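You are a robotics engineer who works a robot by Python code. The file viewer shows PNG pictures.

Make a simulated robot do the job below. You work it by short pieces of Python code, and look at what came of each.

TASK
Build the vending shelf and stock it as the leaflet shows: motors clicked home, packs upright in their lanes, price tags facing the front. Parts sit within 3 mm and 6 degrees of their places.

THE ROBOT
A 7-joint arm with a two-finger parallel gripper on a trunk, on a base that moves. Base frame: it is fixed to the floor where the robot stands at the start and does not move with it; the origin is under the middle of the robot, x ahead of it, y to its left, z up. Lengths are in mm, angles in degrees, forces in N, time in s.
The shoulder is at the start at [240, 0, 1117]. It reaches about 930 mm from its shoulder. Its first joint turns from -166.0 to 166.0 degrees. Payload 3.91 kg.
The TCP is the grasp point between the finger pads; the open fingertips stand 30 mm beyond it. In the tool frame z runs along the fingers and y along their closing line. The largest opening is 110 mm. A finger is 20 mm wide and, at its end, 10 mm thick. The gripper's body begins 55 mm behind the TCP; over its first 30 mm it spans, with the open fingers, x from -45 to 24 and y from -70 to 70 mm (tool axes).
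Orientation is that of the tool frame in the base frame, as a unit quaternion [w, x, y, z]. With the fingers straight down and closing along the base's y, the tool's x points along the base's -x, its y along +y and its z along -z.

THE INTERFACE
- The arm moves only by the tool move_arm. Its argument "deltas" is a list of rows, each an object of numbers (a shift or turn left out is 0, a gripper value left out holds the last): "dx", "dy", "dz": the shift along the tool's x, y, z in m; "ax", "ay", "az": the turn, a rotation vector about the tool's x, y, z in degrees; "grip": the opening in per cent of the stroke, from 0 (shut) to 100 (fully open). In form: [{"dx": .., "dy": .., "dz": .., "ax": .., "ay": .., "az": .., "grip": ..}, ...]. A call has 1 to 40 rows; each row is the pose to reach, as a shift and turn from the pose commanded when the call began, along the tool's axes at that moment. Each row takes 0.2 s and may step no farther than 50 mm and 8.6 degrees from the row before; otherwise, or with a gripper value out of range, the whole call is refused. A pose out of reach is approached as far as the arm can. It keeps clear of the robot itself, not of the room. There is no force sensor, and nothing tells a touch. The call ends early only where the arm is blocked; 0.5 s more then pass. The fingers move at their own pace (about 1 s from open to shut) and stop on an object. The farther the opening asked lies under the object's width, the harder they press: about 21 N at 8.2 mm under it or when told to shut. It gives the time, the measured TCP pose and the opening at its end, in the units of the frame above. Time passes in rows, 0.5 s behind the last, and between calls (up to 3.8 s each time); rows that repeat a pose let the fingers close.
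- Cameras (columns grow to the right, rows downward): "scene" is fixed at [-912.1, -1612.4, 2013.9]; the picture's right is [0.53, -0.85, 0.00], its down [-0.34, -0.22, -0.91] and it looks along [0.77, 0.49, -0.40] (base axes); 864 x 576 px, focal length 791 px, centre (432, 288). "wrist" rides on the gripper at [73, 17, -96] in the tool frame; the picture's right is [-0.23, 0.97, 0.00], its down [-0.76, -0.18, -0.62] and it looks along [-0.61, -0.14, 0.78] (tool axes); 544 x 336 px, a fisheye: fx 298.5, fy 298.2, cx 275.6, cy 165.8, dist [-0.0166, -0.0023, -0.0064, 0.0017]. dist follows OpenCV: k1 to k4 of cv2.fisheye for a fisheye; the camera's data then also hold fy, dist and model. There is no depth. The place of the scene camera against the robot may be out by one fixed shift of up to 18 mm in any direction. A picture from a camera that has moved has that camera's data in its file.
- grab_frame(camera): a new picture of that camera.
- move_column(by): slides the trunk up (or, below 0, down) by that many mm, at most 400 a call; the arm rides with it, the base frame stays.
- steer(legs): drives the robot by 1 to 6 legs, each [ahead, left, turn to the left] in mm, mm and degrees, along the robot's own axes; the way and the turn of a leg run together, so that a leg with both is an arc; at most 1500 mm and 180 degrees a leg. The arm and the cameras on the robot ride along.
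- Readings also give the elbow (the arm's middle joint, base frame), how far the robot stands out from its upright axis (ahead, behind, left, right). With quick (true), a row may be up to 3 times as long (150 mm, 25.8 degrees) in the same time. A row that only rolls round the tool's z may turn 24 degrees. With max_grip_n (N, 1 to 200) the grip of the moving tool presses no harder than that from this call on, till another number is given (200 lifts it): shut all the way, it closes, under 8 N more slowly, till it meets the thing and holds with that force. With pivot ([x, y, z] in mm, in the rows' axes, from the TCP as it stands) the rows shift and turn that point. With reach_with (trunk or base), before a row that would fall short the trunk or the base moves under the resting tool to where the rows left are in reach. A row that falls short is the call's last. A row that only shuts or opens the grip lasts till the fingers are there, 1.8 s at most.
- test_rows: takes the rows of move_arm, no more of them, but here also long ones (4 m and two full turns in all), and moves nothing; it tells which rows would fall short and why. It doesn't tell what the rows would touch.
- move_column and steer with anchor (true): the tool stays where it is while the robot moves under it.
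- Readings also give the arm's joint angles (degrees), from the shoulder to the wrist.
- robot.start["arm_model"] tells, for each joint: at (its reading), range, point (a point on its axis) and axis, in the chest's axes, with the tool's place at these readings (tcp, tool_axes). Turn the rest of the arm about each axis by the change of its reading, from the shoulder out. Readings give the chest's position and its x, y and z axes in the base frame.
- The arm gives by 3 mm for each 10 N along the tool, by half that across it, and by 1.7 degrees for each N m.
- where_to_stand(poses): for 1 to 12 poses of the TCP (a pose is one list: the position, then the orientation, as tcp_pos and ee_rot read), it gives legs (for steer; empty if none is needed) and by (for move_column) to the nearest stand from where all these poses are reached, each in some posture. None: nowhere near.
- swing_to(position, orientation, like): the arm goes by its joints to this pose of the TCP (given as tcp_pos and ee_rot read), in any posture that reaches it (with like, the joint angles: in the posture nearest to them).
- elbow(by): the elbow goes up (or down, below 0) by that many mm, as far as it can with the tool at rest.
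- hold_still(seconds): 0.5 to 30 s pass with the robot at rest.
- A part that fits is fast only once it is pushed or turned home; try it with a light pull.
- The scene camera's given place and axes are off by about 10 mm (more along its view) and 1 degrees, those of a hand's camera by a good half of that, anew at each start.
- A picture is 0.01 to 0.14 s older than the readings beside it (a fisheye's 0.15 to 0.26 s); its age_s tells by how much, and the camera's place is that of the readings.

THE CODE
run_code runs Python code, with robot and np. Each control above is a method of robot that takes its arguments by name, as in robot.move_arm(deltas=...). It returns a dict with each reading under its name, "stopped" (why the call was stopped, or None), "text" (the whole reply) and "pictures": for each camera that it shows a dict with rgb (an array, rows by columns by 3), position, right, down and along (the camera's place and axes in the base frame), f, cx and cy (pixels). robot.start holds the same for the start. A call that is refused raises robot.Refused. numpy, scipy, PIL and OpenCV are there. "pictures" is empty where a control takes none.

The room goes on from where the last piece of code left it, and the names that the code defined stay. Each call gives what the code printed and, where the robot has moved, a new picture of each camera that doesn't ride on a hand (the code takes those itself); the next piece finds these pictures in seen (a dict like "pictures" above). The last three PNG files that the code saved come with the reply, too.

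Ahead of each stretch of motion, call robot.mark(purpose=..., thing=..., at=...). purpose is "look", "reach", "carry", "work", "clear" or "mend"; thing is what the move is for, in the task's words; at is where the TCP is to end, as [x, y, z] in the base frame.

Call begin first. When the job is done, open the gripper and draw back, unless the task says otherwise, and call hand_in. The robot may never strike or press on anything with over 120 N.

Request:
begin()

```text
The code runs in /workdir/runs/start0.
time_s: 0.0
tcp_pos: [429.4, -371.2, 1112.9]
ee_rot: [0.0, 0.0, 1.0, -0.001]
opening: 110.0
joint angles: [1.3, 112.2, 73.3, 111.8, 63.1, 96.1, 62.1]
elbow: [569.1, -40.4, 1260.8]
trunk travel left (down, up): [-632.0, 50.0]
robot x, y, heading: [-0.5, 0.0, 0.0]
stands out: [644.0, 340.0, 340.0, 441.0]
chest position: [140.2, 0.7, 1117.4]
chest axes: [[1.0, 0.0, 0.0], [0.0, 1.0, 0.0], [0.0, 0.0, 1.0]]
at 0 s; pictures: scene
```

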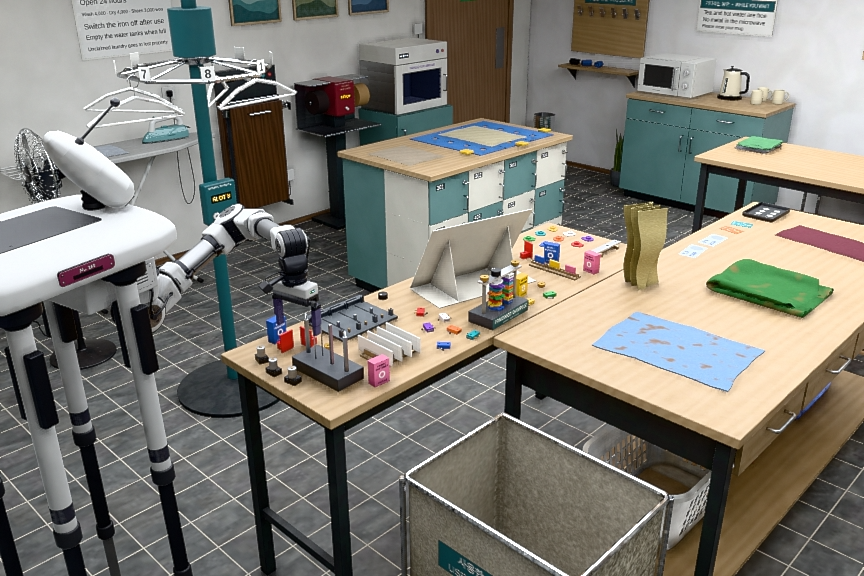

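```python
from PIL import Image
import cv2, json
s=robot.start
for k,v in s.items():
    if k!='pictures': print(k, v)
print({k:{kk:vv for kk,vv in v.items() if kk!='rgb'} for k,v in s['pictures'].items()})
w=robot.grab_frame(camera='wrist')
print(w.keys()); print(w['text'])
p=w['pictures']['wrist']
print({k:v for k,v in p.items() if k!='rgb'})
Image.fromarray(p['rgb']).resize((1632,1008),Image.LANCZOS).save('w0.png')
sc=s['pictures']['scene']['rgb']
Image.fromarray(sc).crop((210,180,640,440)).resize((1720,1040),Image.LANCZOS).save('s0.png')
```

```text
stopped None
text time_s: 0.0
tcp_pos: [429.4, -371.2, 1112.9]
ee_rot: [0.0, 0.0, 1.0, -0.001]
opening: 110.0
joint angles: [1.3, 112.2, 73.3, 111.8, 63.1, 96.1, 62.1]
elbow: [569.1, -40.4, 1260.8]
trunk travel left (down, up): [-632.0, 50.0]
robot x, y, heading: [-0.5, 0.0, 0.0]
stands out: [644.0, 340.0, 340.0, 441.0]
chest position: [140.2, 0.7, 1117.4]
chest axes: [[1.0, 0.0, 0.0], [0.0, 1.0, 0.0], [0.0, 0.0, 1.0]]
time_s 0.0
tcp_pos [429.4, -371.2, 1112.9]
ee_rot [0.0, 0.0, 1.0, -0.001]
opening 110.0
joint angles [1.3, 112.2, 73.3, 111.8, 63.1, 96.1, 62.1]
elbow [569.1, -40.4, 1260.8]
trunk travel left (down, up) [-632.0, 50.0]
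robot x, y, heading [-0.5, 0.0, 0.0]
stands out [644.0, 340.0, 340.0, 441.0]
chest position [140.2, 0.7, 1117.4]
chest axes [[1.0, 0.0, 0.0], [0.0, 1.0, 0.0], [0.0, 0.0, 1.0]]
arm_model {'at': [1.28, 112.19, 73.29, 111.81, 63.1, 96.13, 62.15], 'range': [[-164.0, 164.0], [-66.0, 124.0], [-147.0, 147.0], [2.0, 147.0], [-164.0, 164.0], [-115.0, 115.0], [-172.0, 172.0]], 'point': [[100.0, 0.0, 100.0], [100.0, 0.0, 0.0], [200.0, -2.2, 40.8], [428.7, -41.1, 145.4], [403.8, -155.6, 173.5], [290.0, -370.8, 199.7], [290.0, -370.8, 129.7]], 'axis': [[0.0, 0.0, -1.0], [-0.0223, -0.9998, 0.0], [0.9257, -0.0206, 0.3777], [0.3553, -0.2955, -0.8868], [-0.4646, -0.8791, 0.1068], [0.8841, -0.4673, -0.0002], [-0.0002, 0.0, -1.0]], 'slides': [False, False, False, False, False, False, False], 'tcp': [290.0, -370.8, -5.3], 'tool_axes': [[-1.0, 0.0001, 0.0002], [0.0001, 1.0, 0.0], [-0.0002, 0.0, -1.0]]}
{'scene': {'position': array([ -912.1, -1612.4,  2013.9]), 'right': array([ 0.5336, -0.8457,  0.    ]), 'down': array([-0.342 , -0.2158, -0.9146]), 'along': array([ 0.7735,  0.488 , -0.4044]), 'f': 791.3, 'cx': 432.0, 'cy': 288.0, 'age_s': 0.028}, 'wrist': {'position': array([ 357.1, -353.8, 1207.2]), 'right': array([ 2.259e-01,  9.741e-01, -5.000e-04]), 'down': array([ 0.7623, -0.1765,  0.6228]), 'along': array([ 0.6066, -0.1411, -0.7825]), 'f': 298.5, 'cx': 275.6, 'cy': 165.8, 'fy': 298.2, 'dist': array([-0.0166, -0.0023, -0.0064,  0.0017]), 'model': 'fisheye', 'age_s': 0.186}}
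dict_keys(['stopped', 'text', 'taken', 'pictures'])
taken
{'position': array([ 357.1, -353.8, 1207.2]), 'right': array([ 2.259e-01,  9.741e-01, -5.000e-04]), 'down': array([ 0.7623, -0.1765,  0.6228]), 'along': array([ 0.6066, -0.1411, -0.7825]), 'f': 298.5, 'cx': 275.6, 'cy': 165.8, 'fy': 298.2, 'dist': array([-0.0166, -0.0023, -0.0064,  0.0017]), 'model': 'fisheye', 'age_s': 0.186}
at 0 s; pictures: w0.png, s0.png
```

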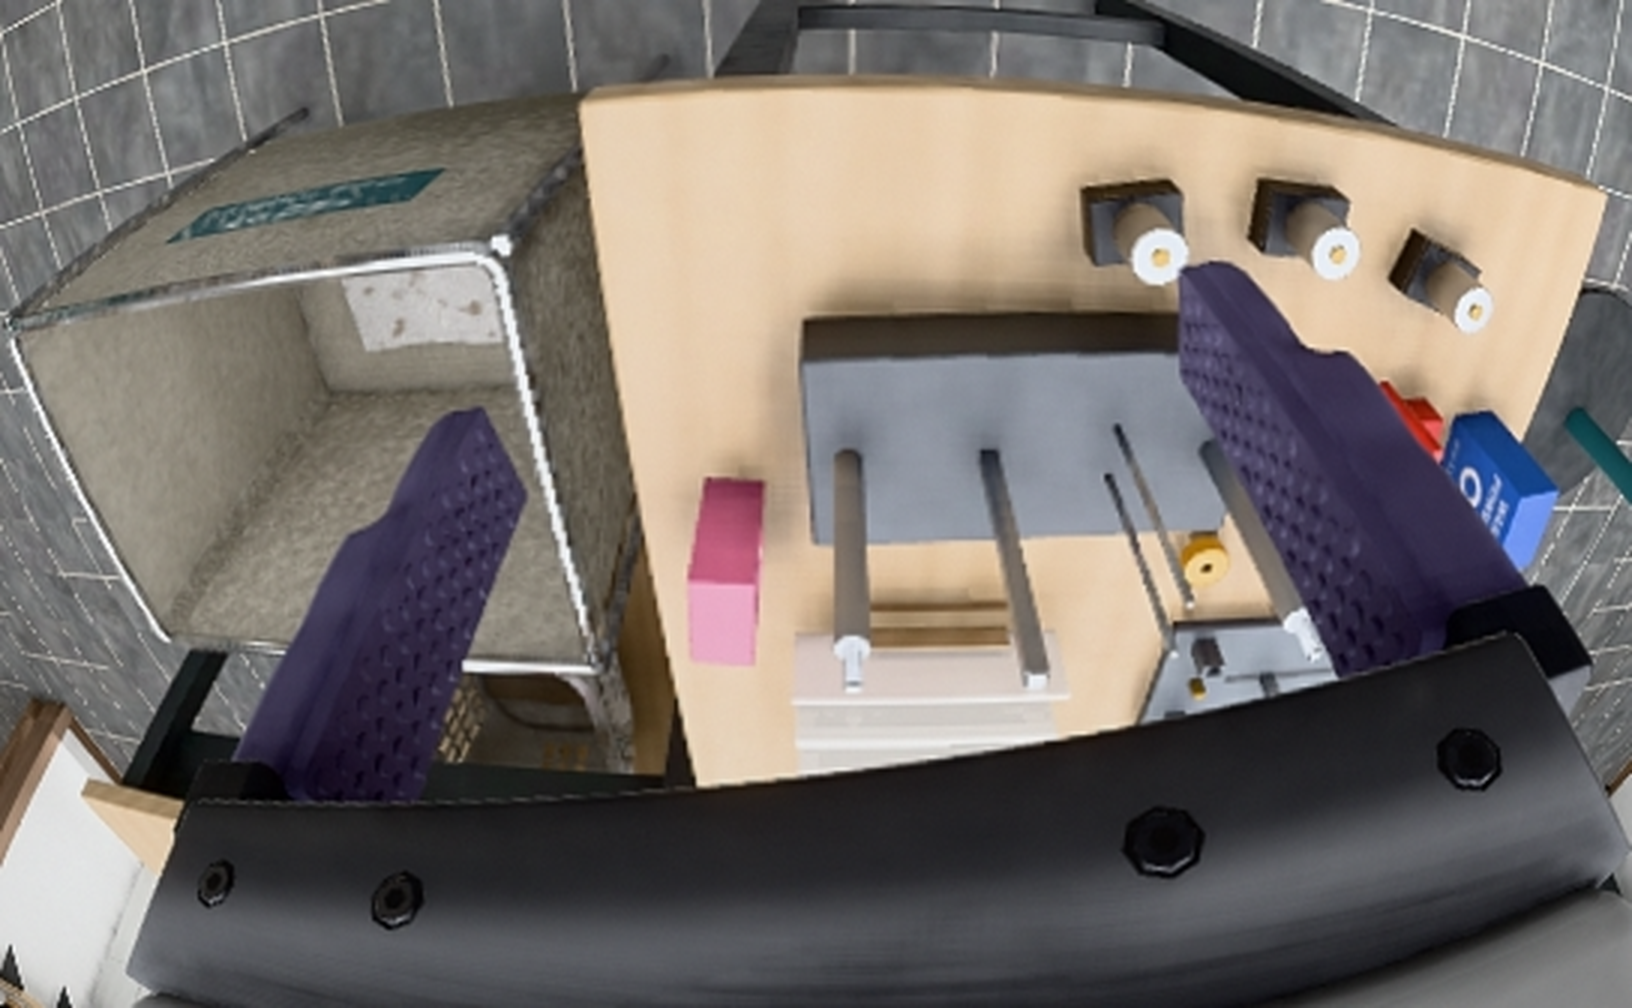

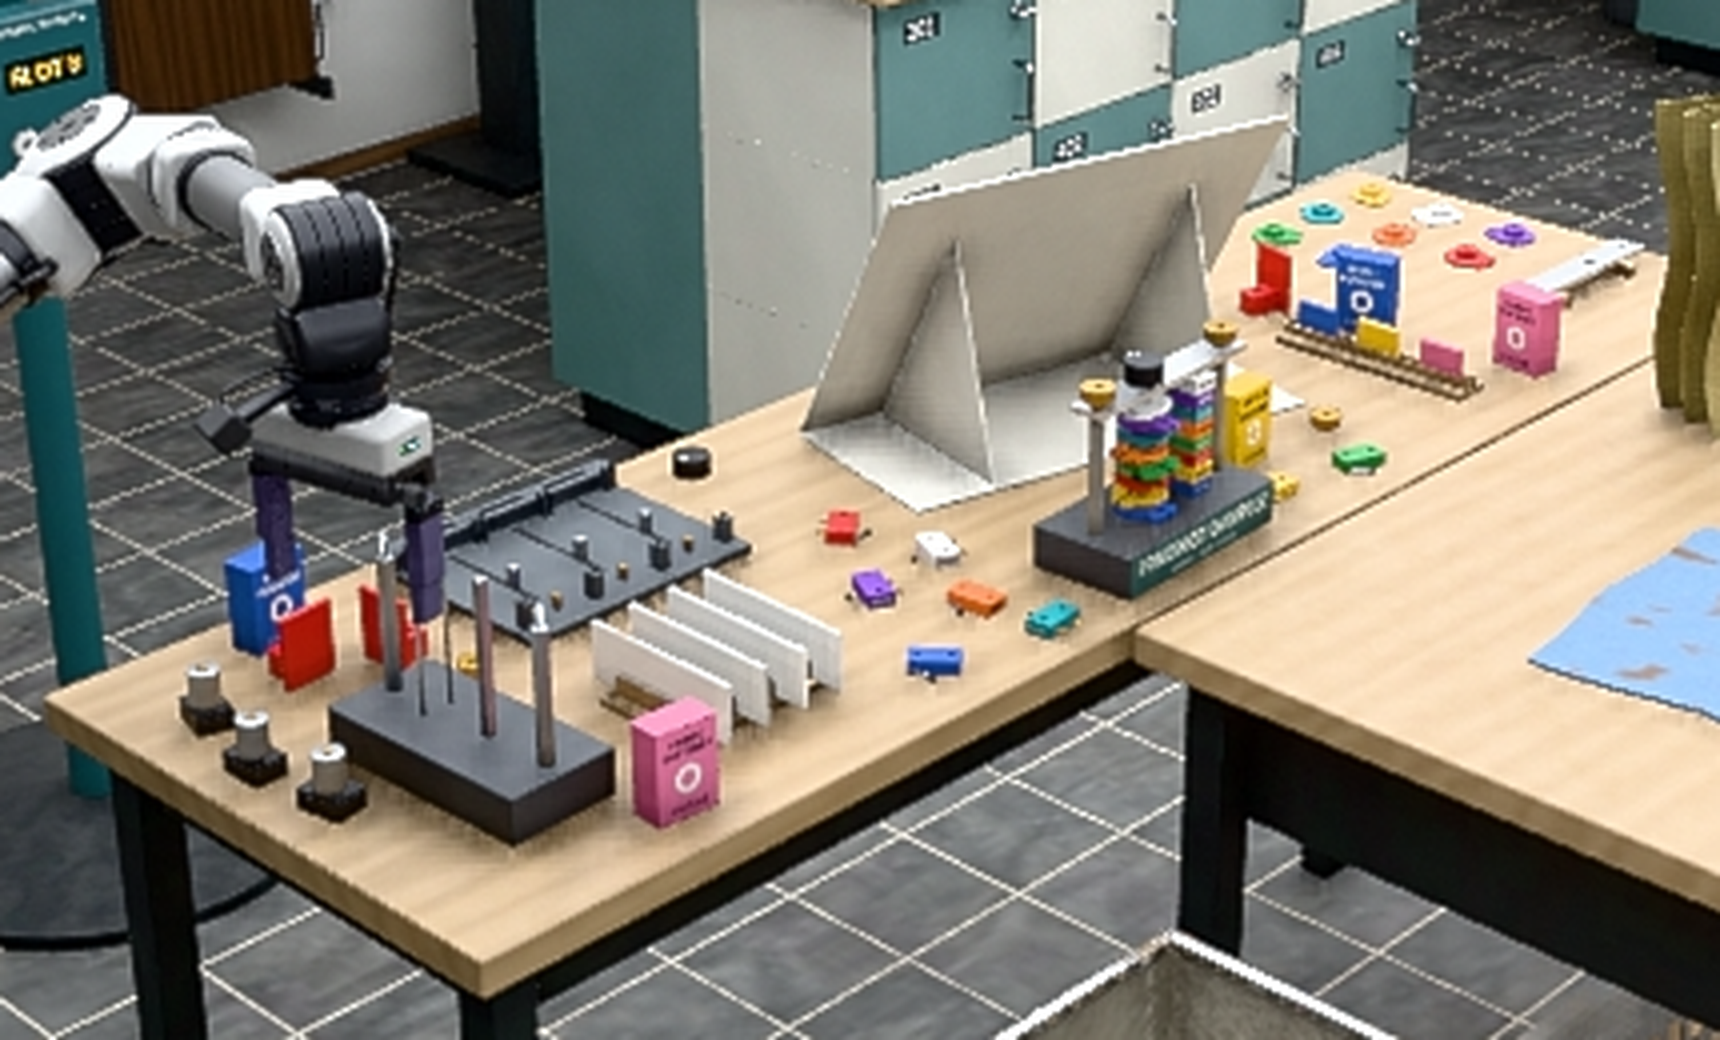

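```python
from scipy.spatial.transform import Rotation as Rot
np.set_printoptions(precision=1,suppress=True,linewidth=160)
def ray(p,u,v):
    if p.get('model')=='fisheye':
        K=np.array([[p['f'],0,p['cx']],[0,p['fy'],p['cy']],[0,0,1.]])
        xd=(u-p['cx'])/p['f']; yd=(v-p['cy'])/p['fy']; td=np.hypot(xd,yd); t=td
        k=p['dist']
        for _ in range(20):
            t=td/(1+k[0]*t**2+k[1]*t**4+k[2]*t**6+k[3]*t**8)
        d=np.array([np.sin(t)*xd/max(td,1e-9),np.sin(t)*yd/max(td,1e-9),np.cos(t)])
    else:
        d=np.array([(u-p['cx'])/p['f'],(v-p['cy'])/p['f'],1.])
    d=d[0]*p['right']+d[1]*p['down']+d[2]*p['along']
    return d/np.linalg.norm(d)
def proj(p,X):
    X=np.asarray(X,float); d=X-p['position']
    x=d@p['right'];y=d@p['down'];z=d@p['along']
    if p.get('model')=='fisheye':
        r=np.hypot(x,y);t=np.arctan2(r,z);k=p['dist']
        td=t*(1+k[0]*t**2+k[1]*t**4+k[2]*t**6+k[3]*t**8)
        return np.stack([p['cx']+p['f']*td*x/np.maximum(r,1e-9),p['cy']+p['fy']*td*y/np.maximum(r,1e-9)],-1)
    return np.stack([p['cx']+p['f']*x/z,p['cy']+p['f']*y/z],-1)
def onz(p,u,v,z):
    d=ray(p,u,v);return p['position']+d*(z-p['position'][2])/d[2]
def tri(obs):
    A=np.zeros((3,3));b=np.zeros(3)
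    for p,u,v in obs:
        d=ray(p,u,v);M=np.eye(3)-np.outer(d,d);A+=M;b+=M@p['position']
    X=np.linalg.solve(A,b)
    return X,[float(np.linalg.norm(np.cross(X-p['position'],ray(p,u,v)))) for p,u,v in obs]
S0=s['pictures']['scene'];W0=p
def sc4(u,v): return (210+(u+.5)/4-.5,180+(v+.5)/4-.5)
def w3(u,v): return ((u+.5)/3-.5,(v+.5)/3-.5)
print(tri([(S0,*sc4(484,965)),(W0,*w3(582,100))]))
print(tri([(S0,*sc4(47,695)),(W0,*w3(1605,197))]))
print(tri([(S0,*sc4(329,753)),(W0,*w3(1160,257))]))
print(tri([(S0,*sc4(203,670)),(W0,*w3(1474,311))]))
for n,(u,v) in dict(c1=(484,965),c2=(47,695),c3=(1350,175),c4=(1660,255),leafL=(805,430),leafback=(920,510),leafbackR=(1303,403),plate1=(535,640),plate2=(750,548),tag=(1380,365),red=(1265,312),pink=(1525,372),yellow=(1247,465),blue=(1368,325),divs=(720,700)).items():
    print(n,onz(S0,*sc4(u,v),850), onz(S0,*sc4(u,v),880))
```

```text
(array([ 409.9, -464.4,  871.3]), [3.869221164876058, 3.869221164876218])
(array([511.2,  20.7, 878.7]), [6.9772799529274945, 6.977279952927234])
(array([ 494.3, -267.5,  929.5]), [0.577896252285239, 0.5778962522854035])
(array([ 529.9, -123. ,  936.4]), [3.8221070149276013, 3.8221070149271195])
c1 [ 439.  -444.1  850. ] [ 404.1 -474.2  880. ]
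c2 [550.7  73.6 850. ] [513.   30.2 880. ]
c3 [2191.1 -261.8  850. ] [2111.1 -296.6  880. ]
c4 [2131.7 -641.5  850. ] [2053.2 -666.6  880. ]
leafL [1279.7 -138.5  850. ] [1223.2 -176.5  880. ]
leafback [1190.2 -317.2  850. ] [1136.  -350.5  880. ]
leafbackR [1578.5 -495.5  850. ] [1514.3 -524.3  880. ]
plate1 [ 822.  -186.2  850. ] [ 777.3 -223.   880. ]
plate2 [1050.3 -235.7  850. ] [ 999.7 -271.2  880. ]
tag [1701.3 -518.1  850. ] [1633.9 -546.3  880. ]
red [1766.6 -364.5  850. ] [1697.6 -396.6  880. ]
pink [1758.9 -641.9  850. ] [1690.1 -666.9  880. ]
yellow [1425.2 -513.7  850. ] [1364.9 -542.   880. ]
blue [1789.5 -465.7  850. ] [1719.8 -495.2  880. ]
divs [ 819.3 -367.   850. ] [ 774.7 -399.1  880. ]
at 0 s; pictures: none, as the robot has not moved
```

```python
for n,(u,v,z) in dict(post=(232,378,30),pb_l=(178,392,20),pb_r=(280,395,20),pb_n=(235,417,20),isl1=(386,291,0),isl2=(349,279,0),isl_top1=(429,180,900),isl_top2=(338,153,900),isl_top3=(573,136,900),fan=(82,358,0),leg1=(268,572,0),leg3=(513,420,0),lockbot=(565,225,0)).items():
    print(n,onz(S0,u,v,z))
Image.fromarray(sc).resize((1728,1152),Image.LANCZOS).save('s0.png')
```

```text
post [1428.1 1030.1   30. ]
pb_l [1206.  1166.3   20. ]
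pb_r [1446.9  733.4   20. ]
pb_n [1194.9  777.3   20. ]
isl1 [2747.6 1035.9    0. ]
isl2 [2775.4 1348.     0. ]
isl_top1 [2347.7  462.1  900. ]
isl_top2 [2534.4 1191.9  900. ]
isl_top3 [3638.   232.3  900. ]
fan [1192.8 1885.7    0. ]
leg1 [572.7  -2.1  -0. ]
leg3 [1876.  -291.1   -0. ]
lockbot [4495.9  592.5    0. ]
at 0 s; pictures: s0.png
```

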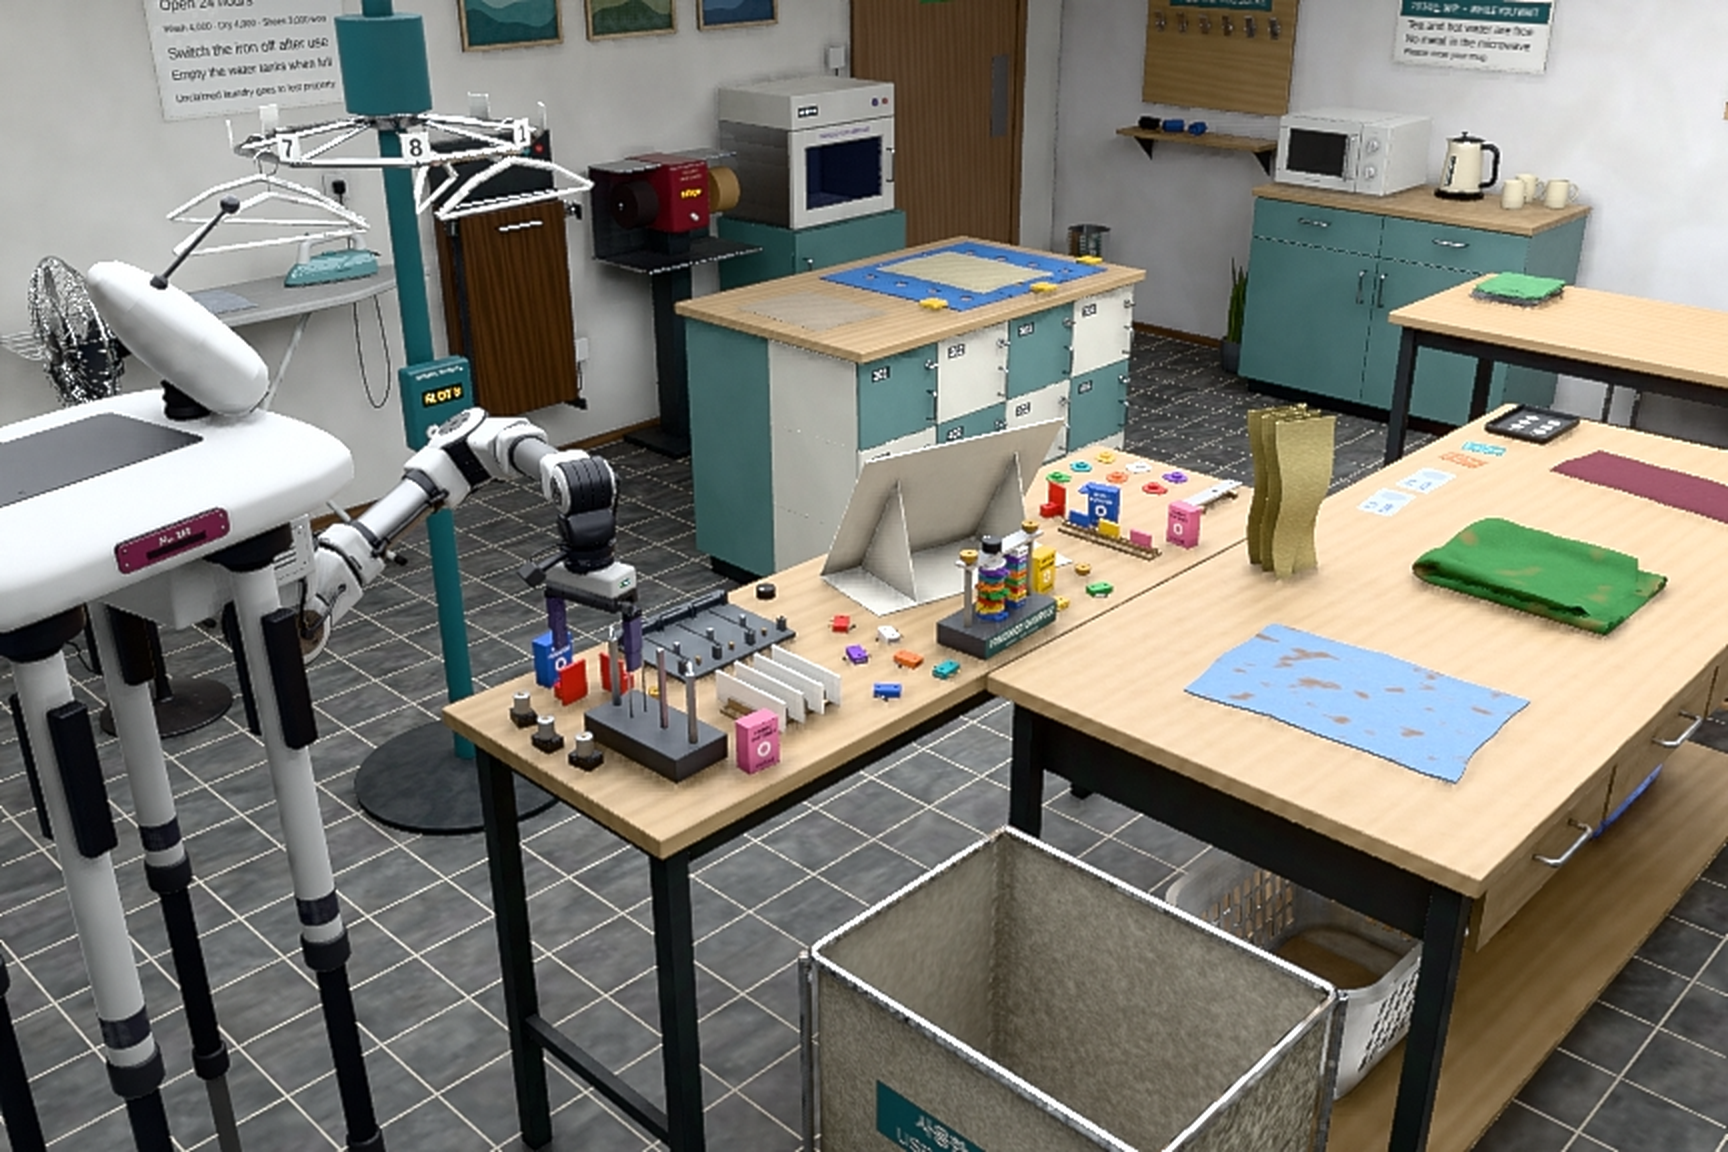

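```python
post=np.array([1428,1030.])
def at_plane(p,u,v,P0,n):
    d=ray(p,u,v);n=np.array(n,float);return p['position']+d*((np.array(P0)-p['position'])@n)/(d@n)
nv=np.r_[post-S0['position'][:2],0];nv/=np.linalg.norm(nv)
for n,(u,v) in dict(hub=(192,62),ringL=(116,66),ringR=(274,62),hend=(296,92),hbot=(220,108),hL=(85,108),hL2=(88,124)).items(): print(n,at_plane(S0,u,v,[*post,0],nv))
n0=np.r_[-S0['position'][:2],0];n0/=np.linalg.norm(n0)
for n,(u,v) in dict(headtop=(55,132),ant=(115,102),bodyF=(176,235),bodytop=(60,205)).items(): print(n,at_plane(S0,u,v,[0,0,0],n0),at_plane(S0,u,v,[0,0,0],[0,1,0]))
im=cv2.resize(sc,None,fx=2,fy=2,interpolation=cv2.INTER_CUBIC).copy()
for x in range(-400,2401,200):
  for y in range(0,1201,200):
    q=proj(S0,[x,y,0])*2
    cv2.circle(im,(int(q[0]),int(q[1])),3,(255,0,0),-1); cv2.putText(im,f"{x//100},{y//100}",(int(q[0])+3,int(q[1])),0,0.4,(255,255,0),1)
Image.fromarray(im[400:,:1000]).save('s1.png')
Image.fromarray(sc).crop((0,0,320,260)).resize((1600,1300),Image.LANCZOS).save('s2.png')
```

```text
hub [1419.6 1037.5 1543.2]
ringL [1196.6 1234.9 1539. ]
ringR [1671.   814.8 1530.2]
hend [1734.3  758.8 1399.8]
hbot [1488.9  976.1 1348.3]
hL [1088.7 1330.5 1377.5]
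hL2 [1089.2 1330.  1311.8]
headtop [  74.7  -42.3 1637. ] [ 101.3    0.  1626.8]
ant [ 187.  -105.8 1688.7] [ 264.1   -0.  1665.9]
bodyF [ 263.9 -149.3 1367. ] [ 383.9    0.  1301. ]
bodytop [  59.   -33.4 1477.6] [  79.5   -0.  1466.3]
at 0 s; pictures: s1.png, s2.png
```

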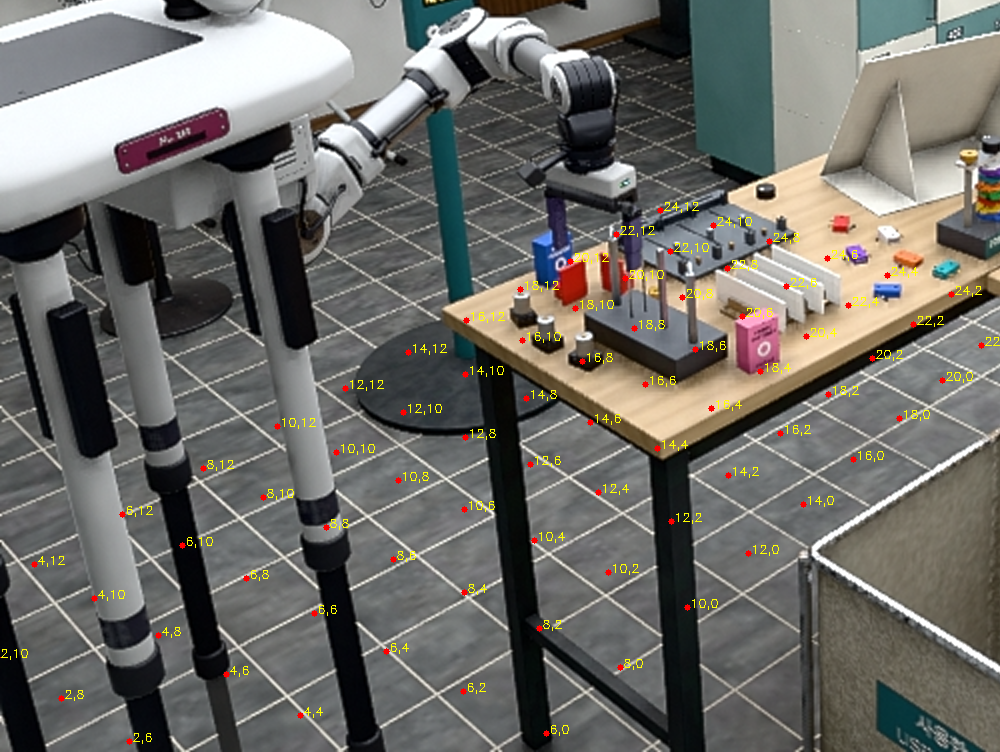

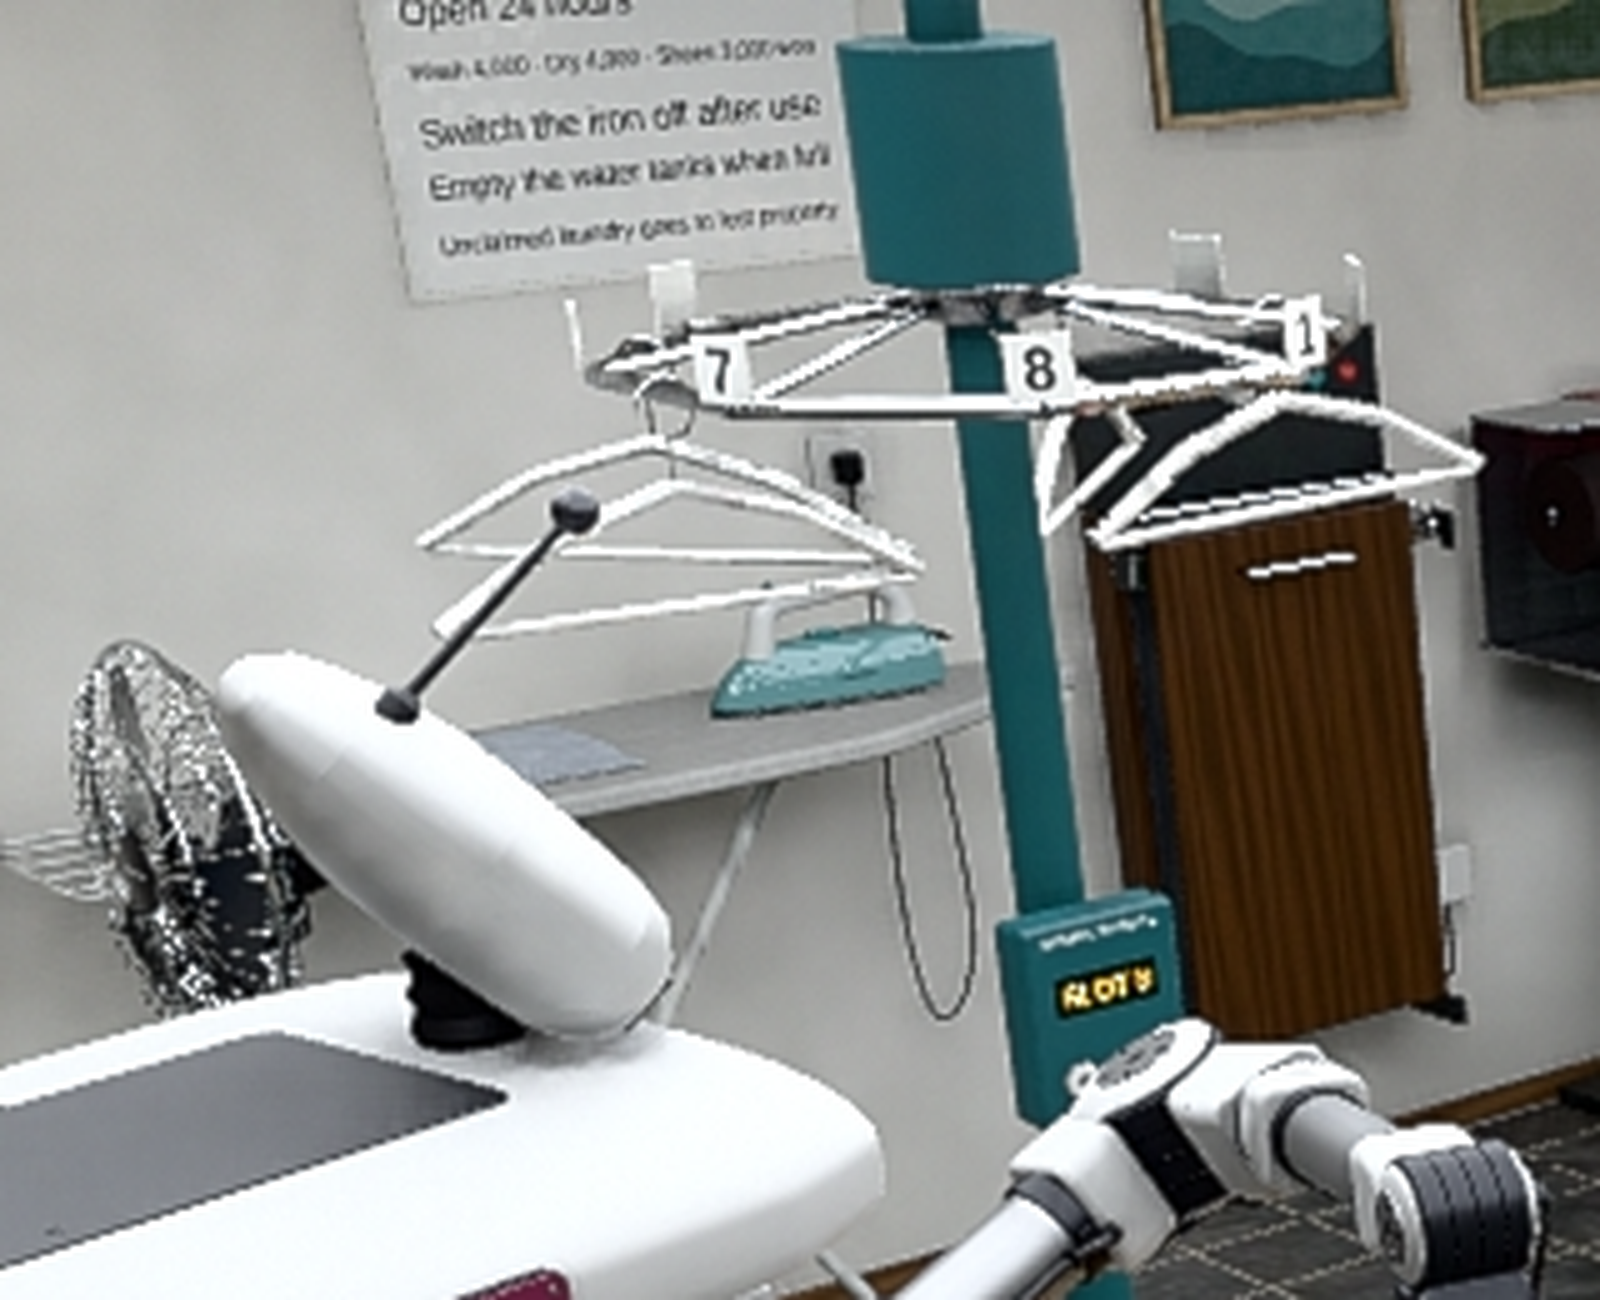

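```python
def leg_to(a,b):
    th=np.radians(b[2]-a[2]); h=np.radians(a[2])
    d=np.array([[np.cos(h),np.sin(h)],[-np.sin(h),np.cos(h)]])@(np.array(b[:2],float)-a[:2])
    if abs(th)<1e-6: return [float(d[0]),float(d[1]),0.]
    V=np.array([[np.sin(th),-(1-np.cos(th))],[1-np.cos(th),np.sin(th)]])/th
    v=np.linalg.solve(V,d);return [float(v[0]),float(v[1]),float(np.degrees(th))]
def sim(a,legs,n=40):
    a=np.array(a,float);out=[a.copy()]
    for l in legs:
        for i in range(n):
            h=np.radians(a[2]+l[2]/n/2)
            a=a+np.array([(l[0]*np.cos(h)-l[1]*np.sin(h))/n,(l[0]*np.sin(h)+l[1]*np.cos(h))/n,l[2]/n]);out.append(a.copy())
    return np.array(out)
T0=np.array([511,21.]);TU=np.array([0.981,-0.195]);TD=np.array([-0.195,-0.981])
tabpts=np.array([T0+TU*u for u in range(0,1640,10)]+[T0+TD*d for d in range(0,500,10)])
pb=np.array([post+300*np.array([np.cos(a),np.sin(a)]) for a in np.linspace(0,6.28,60)])
def clear(a,pts):
    h=np.radians(a[2]);q=(pts-a[:2])@np.array([[np.cos(h),-np.sin(h)],[np.sin(h),np.cos(h)]])
    e=np.maximum(np.abs(q)-340,0);return np.hypot(e[:,0],e[:,1]).min()
A=(0,0,0);B=(430,520,-55);C=(1034,345,-101.3)
legs=[leg_to(A,B),leg_to(B,C)];print(legs)
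P=sim(A,legs)
for a in P[::5]: print(a,round(clear(a,tabpts)),round(clear(a,pb)))
print(tri([(S0,*sc4(541,603)),(W0,*w3(853,683))]),tri([(S0,*sc4(481,578)),(W0,*w3(1035,680))]))
```

```text
[[146.8801667933064, 685.8279047711612, -55.0], [303.4924664852446, 570.5903114549743, -46.3]]
[0. 0. 0.] 97 988
[23.5 84.4 -6.9] 126 914
[ 56.8 165.4 -13.8] 135 840
[ 99.7 241.9 -20.6] 123 768
[151.4 312.6 -27.5] 114 699
[211.2 376.7 -34.4] 108 635
[278.2 433.1 -41.2] 107 577
[351.5 481.1 -48.1] 109 528
[430. 520. -55.] 115 470
[510.6 525.8 -60.8] 101 407
[591.3 523.4 -66.6] 89 329
[671.3 512.9 -72.4] 80 238
[749.9 494.4 -78.1] 74 137
[826.3 468.  -83.9] 74 54
[899.5 434.1 -89.7] 80 19
[969.  392.9 -95.5] 82 43
[1034.   345.  -101.3] 79 109
(array([ 569.2, -395.3, 1039.4]), [8.644156926487499, 8.644156926487616]) (array([ 574.7, -340.5, 1043.1]), [6.884791178526605, 6.884791178526291])
at 0 s; pictures: none, as the robot has not moved
```

```python
pp=np.array([onz(S0,u,v,20)[:2] for u,v in [(178.5,392),(185,405),(200,412),(222,416),(245,415),(272,404),(195,371),(210,365)]])
Am=np.c_[2*pp,np.ones(len(pp))];so=np.linalg.lstsq(Am,(pp**2).sum(1),rcond=None)[0];cpost=so[:2];rpost=np.sqrt(so[2]+cpost@cpost);print(cpost,rpost)
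pb=np.array([cpost+rpost*np.array([np.cos(a),np.sin(a)]) for a in np.linspace(0,6.28,60)])
for B in [(520,490,-85),(600,450,-101.3),(480,510,-75)]:
    legs=[leg_to(A,B),leg_to(B,C)];P=sim(A,legs)
    print(B,legs,min(clear(a,tabpts) for a in P),min(clear(a,pb) for a in P),P[:,1].max())
```

```text
[1403.1  974.3] 272.0827533901308
(520, 490, -85) [[57.472258892629746, 782.3700090254006, -85.0], [116.93044565901894, 522.9529125785162, -16.299999999999997]] 79.44322394685737 34.32813200278024 490.02808502833585
(600, 450, -101.3) [[37.10125579020451, 856.5846288443358, -101.3], [17.923912546141732, 446.1611069546944, 0.0]] 79.45527582998803 73.11451590298094 463.90358830810015
(480, 510, -75) [[75.62610628505958, 749.1683614460154, -75.0], [184.41351289547714, 553.2286758348305, -26.299999999999997]] 79.43620130001517 14.25431872538691 510.02275777394055
at 0 s; pictures: none, as the robot has not moved
```

```python
PICS={}
def rd(r):
    global last
    last=r
    print({k:r[k] for k in ['stopped','time_s','tcp_pos','ee_rot','opening','joint angles','elbow','robot x, y, heading','trunk travel left (down, up)','chest position'] if k in r})
def shot(name,k=3,rot=True):
    q=robot.grab_frame(camera='wrist')['pictures']['wrist'];q['tcp']=np.array(last['tcp_pos']);q['q']=np.array(last['ee_rot']);PICS[name]=q
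    im=Image.fromarray(q['rgb']).resize((544*k,336*k),Image.LANCZOS)
    im.save(name+'.png');return q
robot.mark(purpose='look',thing='leaflet and vending shelf parts',at=[586,-3,1113])
r=robot.steer(legs=[[37,857,-101.3],[18,446,0]]);rd(r)
shot('a1')
```

```text
{'stopped': None, 'time_s': 10.8, 'tcp_pos': [586.1, -9.7, 1112.0], 'ee_rot': [0.0, 0.772, 0.636, 0.0], 'opening': 110.0, 'joint angles': [1.3, 112.2, 73.3, 111.8, 63.1, 96.1, 62.1], 'elbow': [883.1, -206.6, 1264.4], 'robot x, y, heading': [1034.8, 340.4, -100.9], 'trunk travel left (down, up)': [-632.0, 50.0], 'chest position': [1005.0, 205.0, 1117.7]}
at 11 s; pictures: scene, a1.png
```

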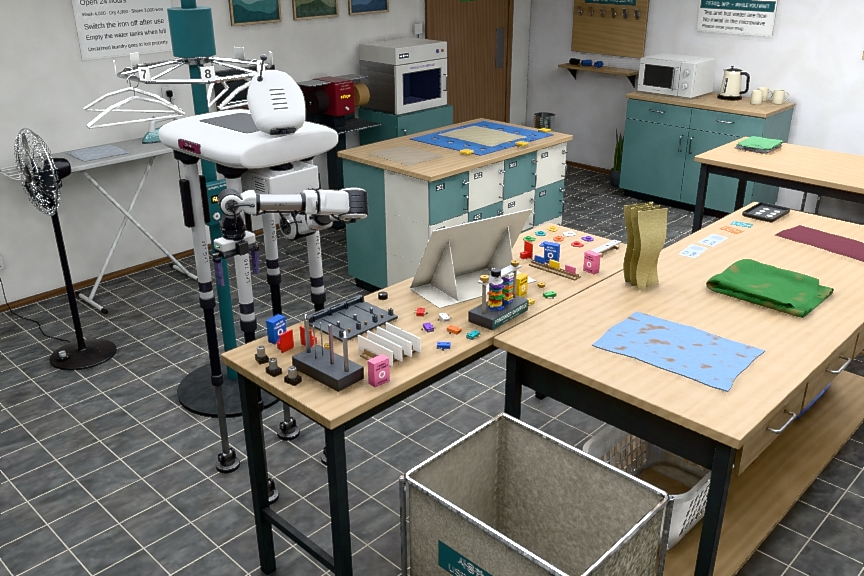

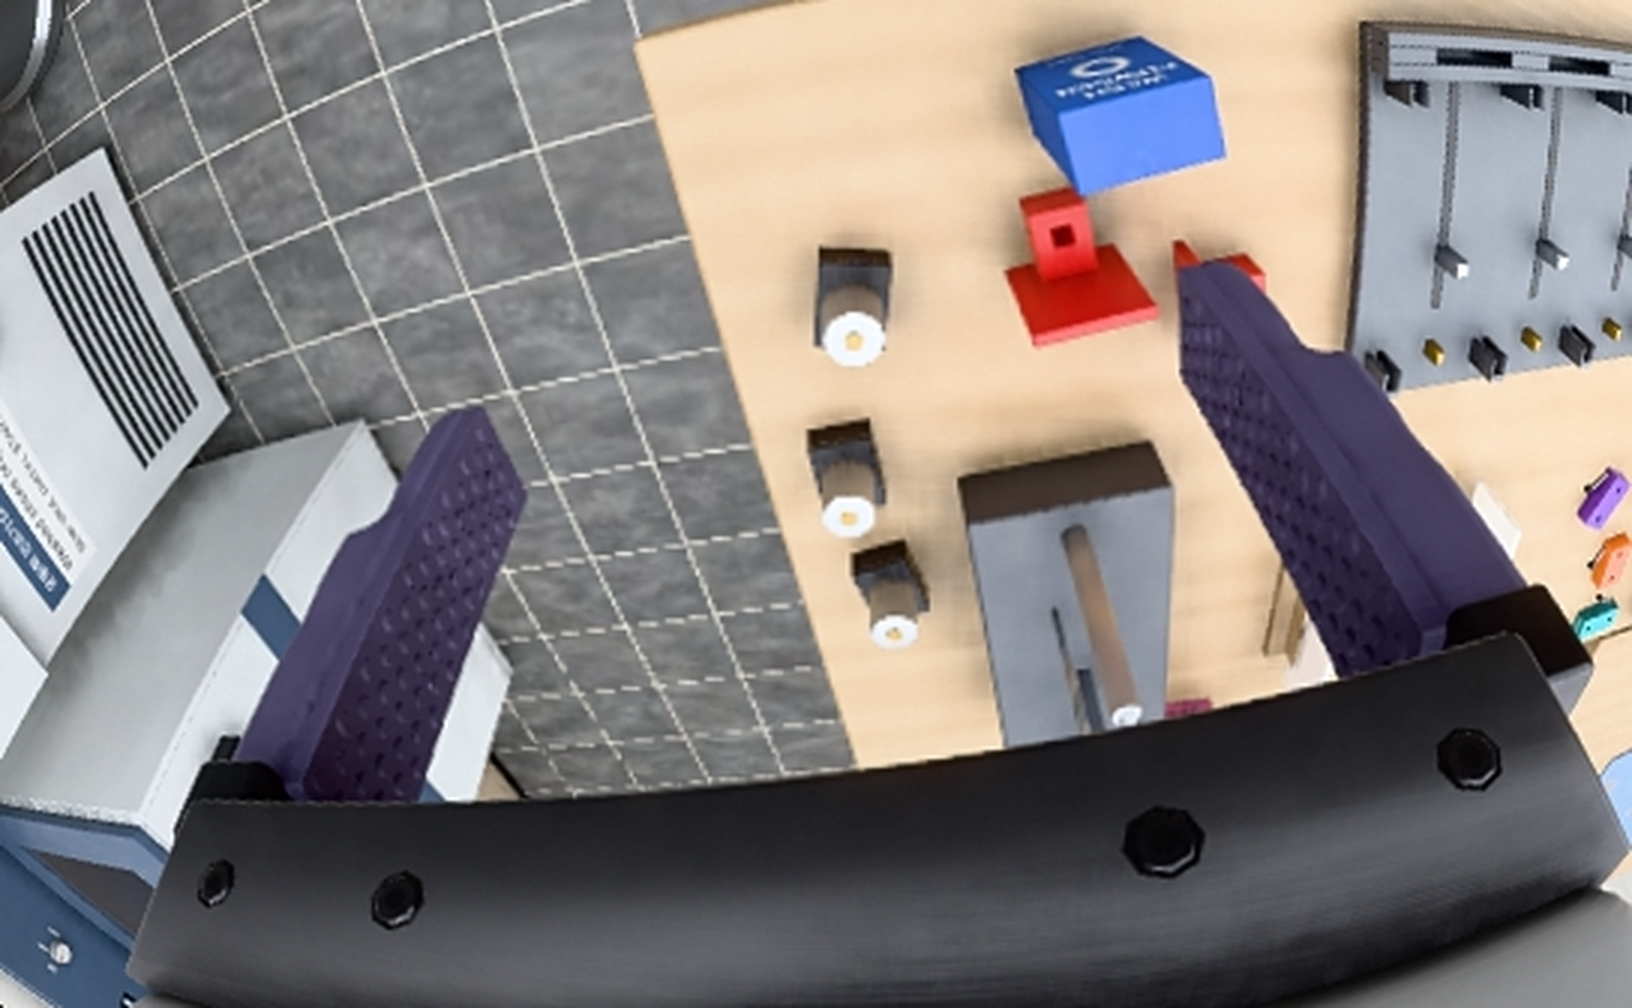

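```python
from scipy.spatial.transform import Slerp
from scipy.interpolate import PchipInterpolator
def q2R(q): return Rot.from_quat([q[1],q[2],q[3],q[0]]).as_matrix()
def R2q(R):
    q=Rot.from_matrix(R).as_quat();return [float(q[3]),float(q[0]),float(q[1]),float(q[2])]
def Rz(a): return Rot.from_euler('z',a,degrees=True).as_matrix()
def Rx(a): return Rot.from_euler('x',a,degrees=True).as_matrix()
def Ry(a): return Rot.from_euler('y',a,degrees=True).as_matrix()
def down(h,tilt=0): # h: heading of tool -x (camera's view); tilt>0 leans fingers that way
    return Rz(h)@Ry(-tilt)@np.diag([-1.,1,-1])
def sync():
    global CP,CR
    CP=np.array(last['tcp_pos'],float);CR=q2R(last['ee_rot'])
sync();GRIP=100.
def plan(wps,v=45.,w=7.5,grip=None,smooth=True,ease=True,g0=0.0,g1=1.0):
    Ps=[CP]+[np.array(p,float) for p,_ in wps];Rs=[CR]
    for _,R in wps: Rs.append(Rs[-1] if R is None else R)
    seg=[max(np.linalg.norm(Ps[i+1]-Ps[i])/v,np.degrees(Rot.from_matrix(Rs[i].T@Rs[i+1]).magnitude())/w,1e-3) for i in range(len(wps))]
    t=np.r_[0,np.cumsum(seg)]
    sl=Slerp(t,Rot.from_matrix(np.array(Rs)))
    if smooth and len(wps)>1: fp=PchipInterpolator(t,np.array(Ps))
    else: fp=lambda x:np.stack([np.interp(x,t,np.array(Ps)[:,k]) for k in range(3)],-1)
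    tt=np.linspace(0,t[-1],600);pp=fp(tt);rr=sl(tt)
    ds=np.maximum(np.linalg.norm(np.diff(pp,axis=0),axis=1)/v,np.degrees((rr[:-1].inv()*rr[1:]).magnitude())/w)+1e-9
    S=np.r_[0,np.cumsum(ds)]
    n=max(1,int(np.ceil(S[-1]+(1.0 if ease else 0)-1e-4)))
    wt=np.ones(n)
    if ease and n>=3: wt[0]=wt[-1]=0.5
    si=np.cumsum(wt)/wt.sum()*S[-1];ti=np.clip(np.interp(si,S,tt),0,t[-1]);ti[-1]=t[-1]
    out=[]
    for i,x in enumerate(ti):
        g=None
        if grip is not None:
            f=np.clip(((i+1)/n-g0)/max(g1-g0,1e-6),0,1);g=GRIP+(grip-GRIP)*f
        out.append((np.array(fp(x)),sl(x).as_matrix(),g))
    return out
def torows(poses):
    rows=[]
    for P,R,g in poses:
        d=CR.T@(P-CP)/1000;a=np.degrees(Rot.from_matrix(CR.T@R).as_rotvec())
        r=dict(dx=float(d[0]),dy=float(d[1]),dz=float(d[2]),ax=float(a[0]),ay=float(a[1]),az=float(a[2]))
        if g is not None:r['grip']=float(np.clip(g,0,100))
        rows.append(r)
    return rows
def run(poses,**kw):
    global CP,CR,GRIP
    r=robot.move_arm(deltas=torows(poses),**kw)
    CP,CR=poses[-1][0].copy(),poses[-1][1].copy()
    for _,_,g in poses:
        if g is not None: GRIP=g
    rd(r)
    e=np.array(r['tcp_pos'])-CP;ea=np.degrees(Rot.from_matrix(q2R(r['ee_rot'])@CR.T).as_rotvec())
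    print('rows',len(poses),'err',e,np.round(ea,2).tolist())
    if r['stopped']: print(r['text'])
    return r
def test(poses):
    r=robot.test_rows(deltas=torows(poses));print(r['text']);return r
AM=s['arm_model']
def fk(j,chest=None,axes=None):
    chest=np.array(last['chest position']) if chest is None else chest;Ca=np.array(last['chest axes']).T if axes is None else axes
    R=np.eye(3);t=np.zeros(3);pts=[]
    for i in range(7):
        p=np.array(AM['point'][i]);a=np.array(AM['axis'][i]);a=a/np.linalg.norm(a)
        pts.append(R@p+t)
        Ri=Rot.from_rotvec(a*np.radians(j[i]-AM['at'][i])).as_matrix()
        t=R@(p-Ri@p)+t;R=R@Ri
    return chest+Ca@(R@np.array(AM['tcp'])+t),Ca@R@np.array(AM['tool_axes']).T,[chest+Ca@p for p in pts]
def T(u,d,z): return np.r_[T0+TU*u+TD*d,z]
def toT(X): X=np.array(X);return np.array([(X[:2]-T0)@TU,(X[:2]-T0)@TD,X[2]])
HT=-101.25
CAMP=CR.T@(PICS['a1']['position']-CP);CAMR=CR.T@np.c_[PICS['a1']['right'],PICS['a1']['down'],PICS['a1']['along']];print(CAMP,np.round(CAMR.T,3).tolist())
Al=onz(S0,*sc4(805,430),875);Bl=onz(S0,*sc4(920,510),875);Cl=onz(S0,*sc4(1303,403),875)
ew=(Cl-Bl)/np.linalg.norm(Cl-Bl)
TL=at_plane(S0,*sc4(890,207),Al,ew);TR=at_plane(S0,*sc4(1288,118),Cl,ew)
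print(Al,Bl,Cl,TL,TR,np.linalg.norm(TL-Al),np.linalg.norm(TR-TL),[toT(x) for x in (Al,TL,TR,Bl,Cl)])
LC=(Al+TR)/2;eu=(TL-Al)/np.linalg.norm(TL-Al);LN=np.cross(eu,ew);LN/=np.linalg.norm(LN);print(LC,LN)
def lookpose(target,dirv,dist,px=(283,115),roll=0):
    c=dict(W0);c.update(right=np.array([1.,0,0]),down=np.array([0,1.,0]),along=np.array([0,0,1.]))
    dc=ray(c,*px);dirv=np.array(dirv,float)/np.linalg.norm(dirv)
    rc=np.array([1.,0,0]);rc-=dc*(rc@dc);rc/=np.linalg.norm(rc)
    rw=np.cross(dirv,[0,0,-1.]);rw/=np.linalg.norm(rw)
    Rc=Rot.from_rotvec(dirv*np.radians(roll)).as_matrix()@np.c_[rw,np.cross(dirv,rw),dirv]@np.c_[rc,np.cross(dc,rc),dc].T
    R=Rc@CAMR.T;return target-dirv*dist-R@CAMP,R
P1,R1=lookpose(LC,-LN+np.array([0,0,-0.15]),330);print(P1,toT(P1),R1.round(2).tolist(),toT(P1-205*R1[:,2]))
pa=plan([(T(250,70,1080),None),(T(420,85,1050),down(HT))])
test(pa)
test(pa+[(T(700,-10,1090),down(HT-5,15),None),(P1,R1,None)])
```

```text
[ 71.1  15.6 -96.4] [[-0.227, 0.974, 0.0], [-0.761, -0.178, -0.623], [-0.607, -0.142, 0.782]]
[1232.6 -170.2  875. ] [1145. -345.  875.] [1525.  -519.5  875. ] [1174.6 -296.4 1127.6] [1542.5 -481.5 1135. ] 288.2628851653661 411.86619756937034 [array([745.2,  46.9, 875. ]), array([ 712.9,  181.9, 1127.6]), array([1109.9,  291.8, 1135. ]), array([693.4, 235.4, 875. ]), array([1100.1,  332.5,  875. ])]
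[1387.5 -325.8 1005. ] [0.4 0.8 0.5]
[1452.8 -179.1 1142.1] [ 962.9   12.6 1142.1] [[0.17, 0.96, -0.2], [0.89, -0.24, -0.38], [-0.41, -0.11, -0.9]] [ 987.6  -71.9 1327.3]
every row is in reach
would fall short: row 10, 11 (row 10: joint 4 at its end (1 is at the shoulder); short by 232.0 mm and 13.0 degrees; another posture of the arm reaches the last pose; with reach_with the robot looks for a place from which the rows are in reach)
at 11 s; pictures: scene
```

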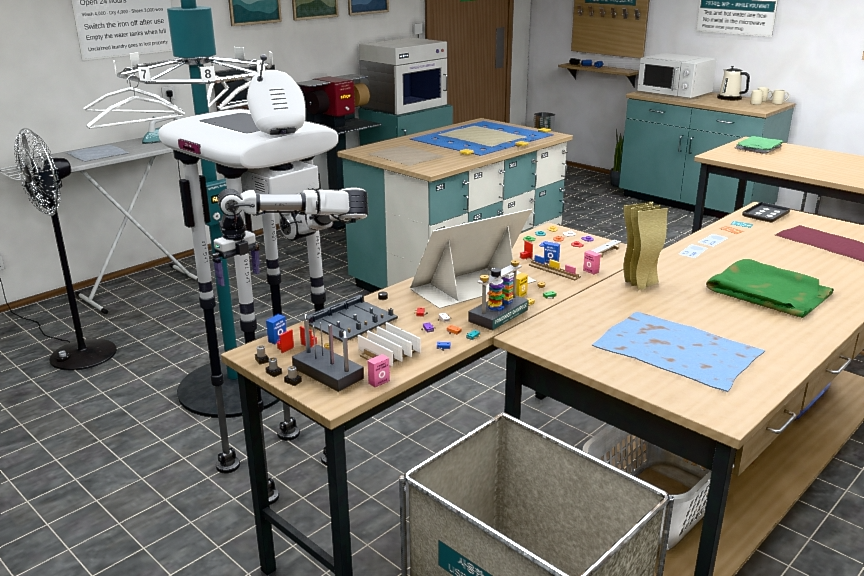

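```python
RNG=np.array(AM['range'])
def ikstep(j,P,R,chest,axes,n=30):
    j=np.array(j,float)
    for _ in range(n):
        p,r,_p=fk(j,chest,axes);e=np.r_[P-p,200*Rot.from_matrix(R@r.T).as_rotvec()]
        if np.linalg.norm(e)<0.05:break
        J=np.zeros((6,7))
        for i in range(7):
            jj=j.copy();jj[i]+=0.1;p2,r2,_p=fk(jj,chest,axes);J[:,i]=np.r_[p2-p,200*Rot.from_matrix(r2@r.T).as_rotvec()]/0.1
        m=np.minimum(j-RNG[:,0],RNG[:,1]-j);Wt=np.diag(np.clip(m/25,0.02,1))
        dj=Wt@J.T@np.linalg.solve(J@Wt@J.T+0.01*np.eye(6),e);dj*=min(1,10/np.abs(dj).max())
        j=np.clip(j+dj,RNG[:,0],RNG[:,1])
    return j,np.linalg.norm(e)
def chest_of(b,z=1117.5): return np.r_[np.array(b[:2])+140*Rz(b[2])[:2,0],z],Rz(b[2])
def ikpath(poses,j=None,base=None,z=None,every=2):
    j=np.array(last['joint angles']) if j is None else j
    ch,ax=(np.array(last['chest position']),np.array(last['chest axes']).T) if base is None else chest_of(base,z or last['chest position'][2])
    for i,(P,R,_) in enumerate(poses):
        j,e=ikstep(j,P,R,ch,ax)
        if i%every==0 or i==len(poses)-1:
            pts=fk(j,ch,ax)[2];print(i,'tcpT',toT(P),'j',j,'elbT',toT(pts[3]),'e',round(e,1))
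    return j
b0=np.array(last['robot x, y, heading']);b1=np.r_[T(430,-470,0)[:2],-30]
lg=leg_to(b0,b1);print(lg)
edge=np.array([Al+(TL-Al)*k for k in np.linspace(0.7,1,10)])
for a in sim(b0,[lg],12):
    f=[np.r_[a[:2],0]+Rz(a[2])@np.array([429,-371+y,1100]) for y in(-65,65)]
    print(a,toT(f[0]),min(np.linalg.norm((edge-x)[:,:2],axis=1).min() for x in f).round())
sv=(CP.copy(),CR.copy())
CP,CR,_=fk(last['joint angles'],*chest_of(b1))
ikpath(plan([(P1,R1)]),base=b1)
CP,CR=sv
```

```text
[-60.67886125248258, 15.613700753013333, 70.9]
[1034.8  340.4 -100.9] [  18.1   16.2 1100. ] 588.0
[1036.8  345.2  -95. ] [  65.8   53.4 1100. ] 537.0
[1038.3  350.2  -89.1] [ 117.1   85.5 1100. ] 485.0
[1039.2  355.4  -83.2] [ 171.5  112.2 1100. ] 432.0
[1039.6  360.6  -77.3] [ 228.3  133.1 1100. ] 379.0
[1039.5  365.8  -71.4] [ 286.9  148.  1100. ] 328.0
[1038.9  371.   -65.5] [ 346.8  156.8 1100. ] 277.0
[1037.7  376.1  -59.5] [ 407.3  159.4 1100. ] 229.0
[1036.   381.   -53.6] [ 467.7  155.8 1100. ] 186.0
[1033.8  385.7  -47.7] [ 527.5  146.  1100. ] 154.0
[1031.1  390.2  -41.8] [ 585.9  130.1 1100. ] 136.0
[1028.   394.4  -35.9] [ 642.3  108.2 1100. ] 87.0
[1024.5  398.2  -30. ] [ 696.2   80.7 1100. ] 66.0
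0 tcpT [ 729.1   19.1 1113.6] j [ -0.2 111.7  72.6 112.2  64.4  96.2  66.4] elbT [ 960.5 -256.1 1260.4] e 0.0
2 tcpT [ 773.7   17.9 1119. ] j [ -6.3 108.9  69.7 113.5  69.2  96.1  84.1] elbT [ 979.1 -288.3 1246.2] e 0.0
4 tcpT [ 818.2   16.7 1124.4] j [-11.9 105.4  67.1 113.6  73.5  95.4 102.7] elbT [ 994.8 -320.  1226.4] e 0.0
6 tcpT [ 862.7   15.4 1129.9] j [-16.6 101.1  64.7 112.4  76.7  94.5 122.2] elbT [1006.5 -348.2 1202. ] e 0.0
8 tcpT [ 907.3   14.2 1135.3] j [-20.   96.7  62.4 109.3  78.6  93.8 142.6] elbT [1013.8 -369.8 1175.8] e 0.0
10 tcpT [ 951.8   13.  1140.8] j [-21.9  92.5  60.  104.1  79.2  93.8 163.5] elbT [1017.6 -382.  1151.1] e 0.0
11 tcpT [ 962.9   12.6 1142.1] j [-21.8  91.2  59.  102.5  79.5  94.5 168.6] elbT [1018.2 -382.1 1143.4] e 0.0
at 11 s; pictures: none, as the robot has not moved
```

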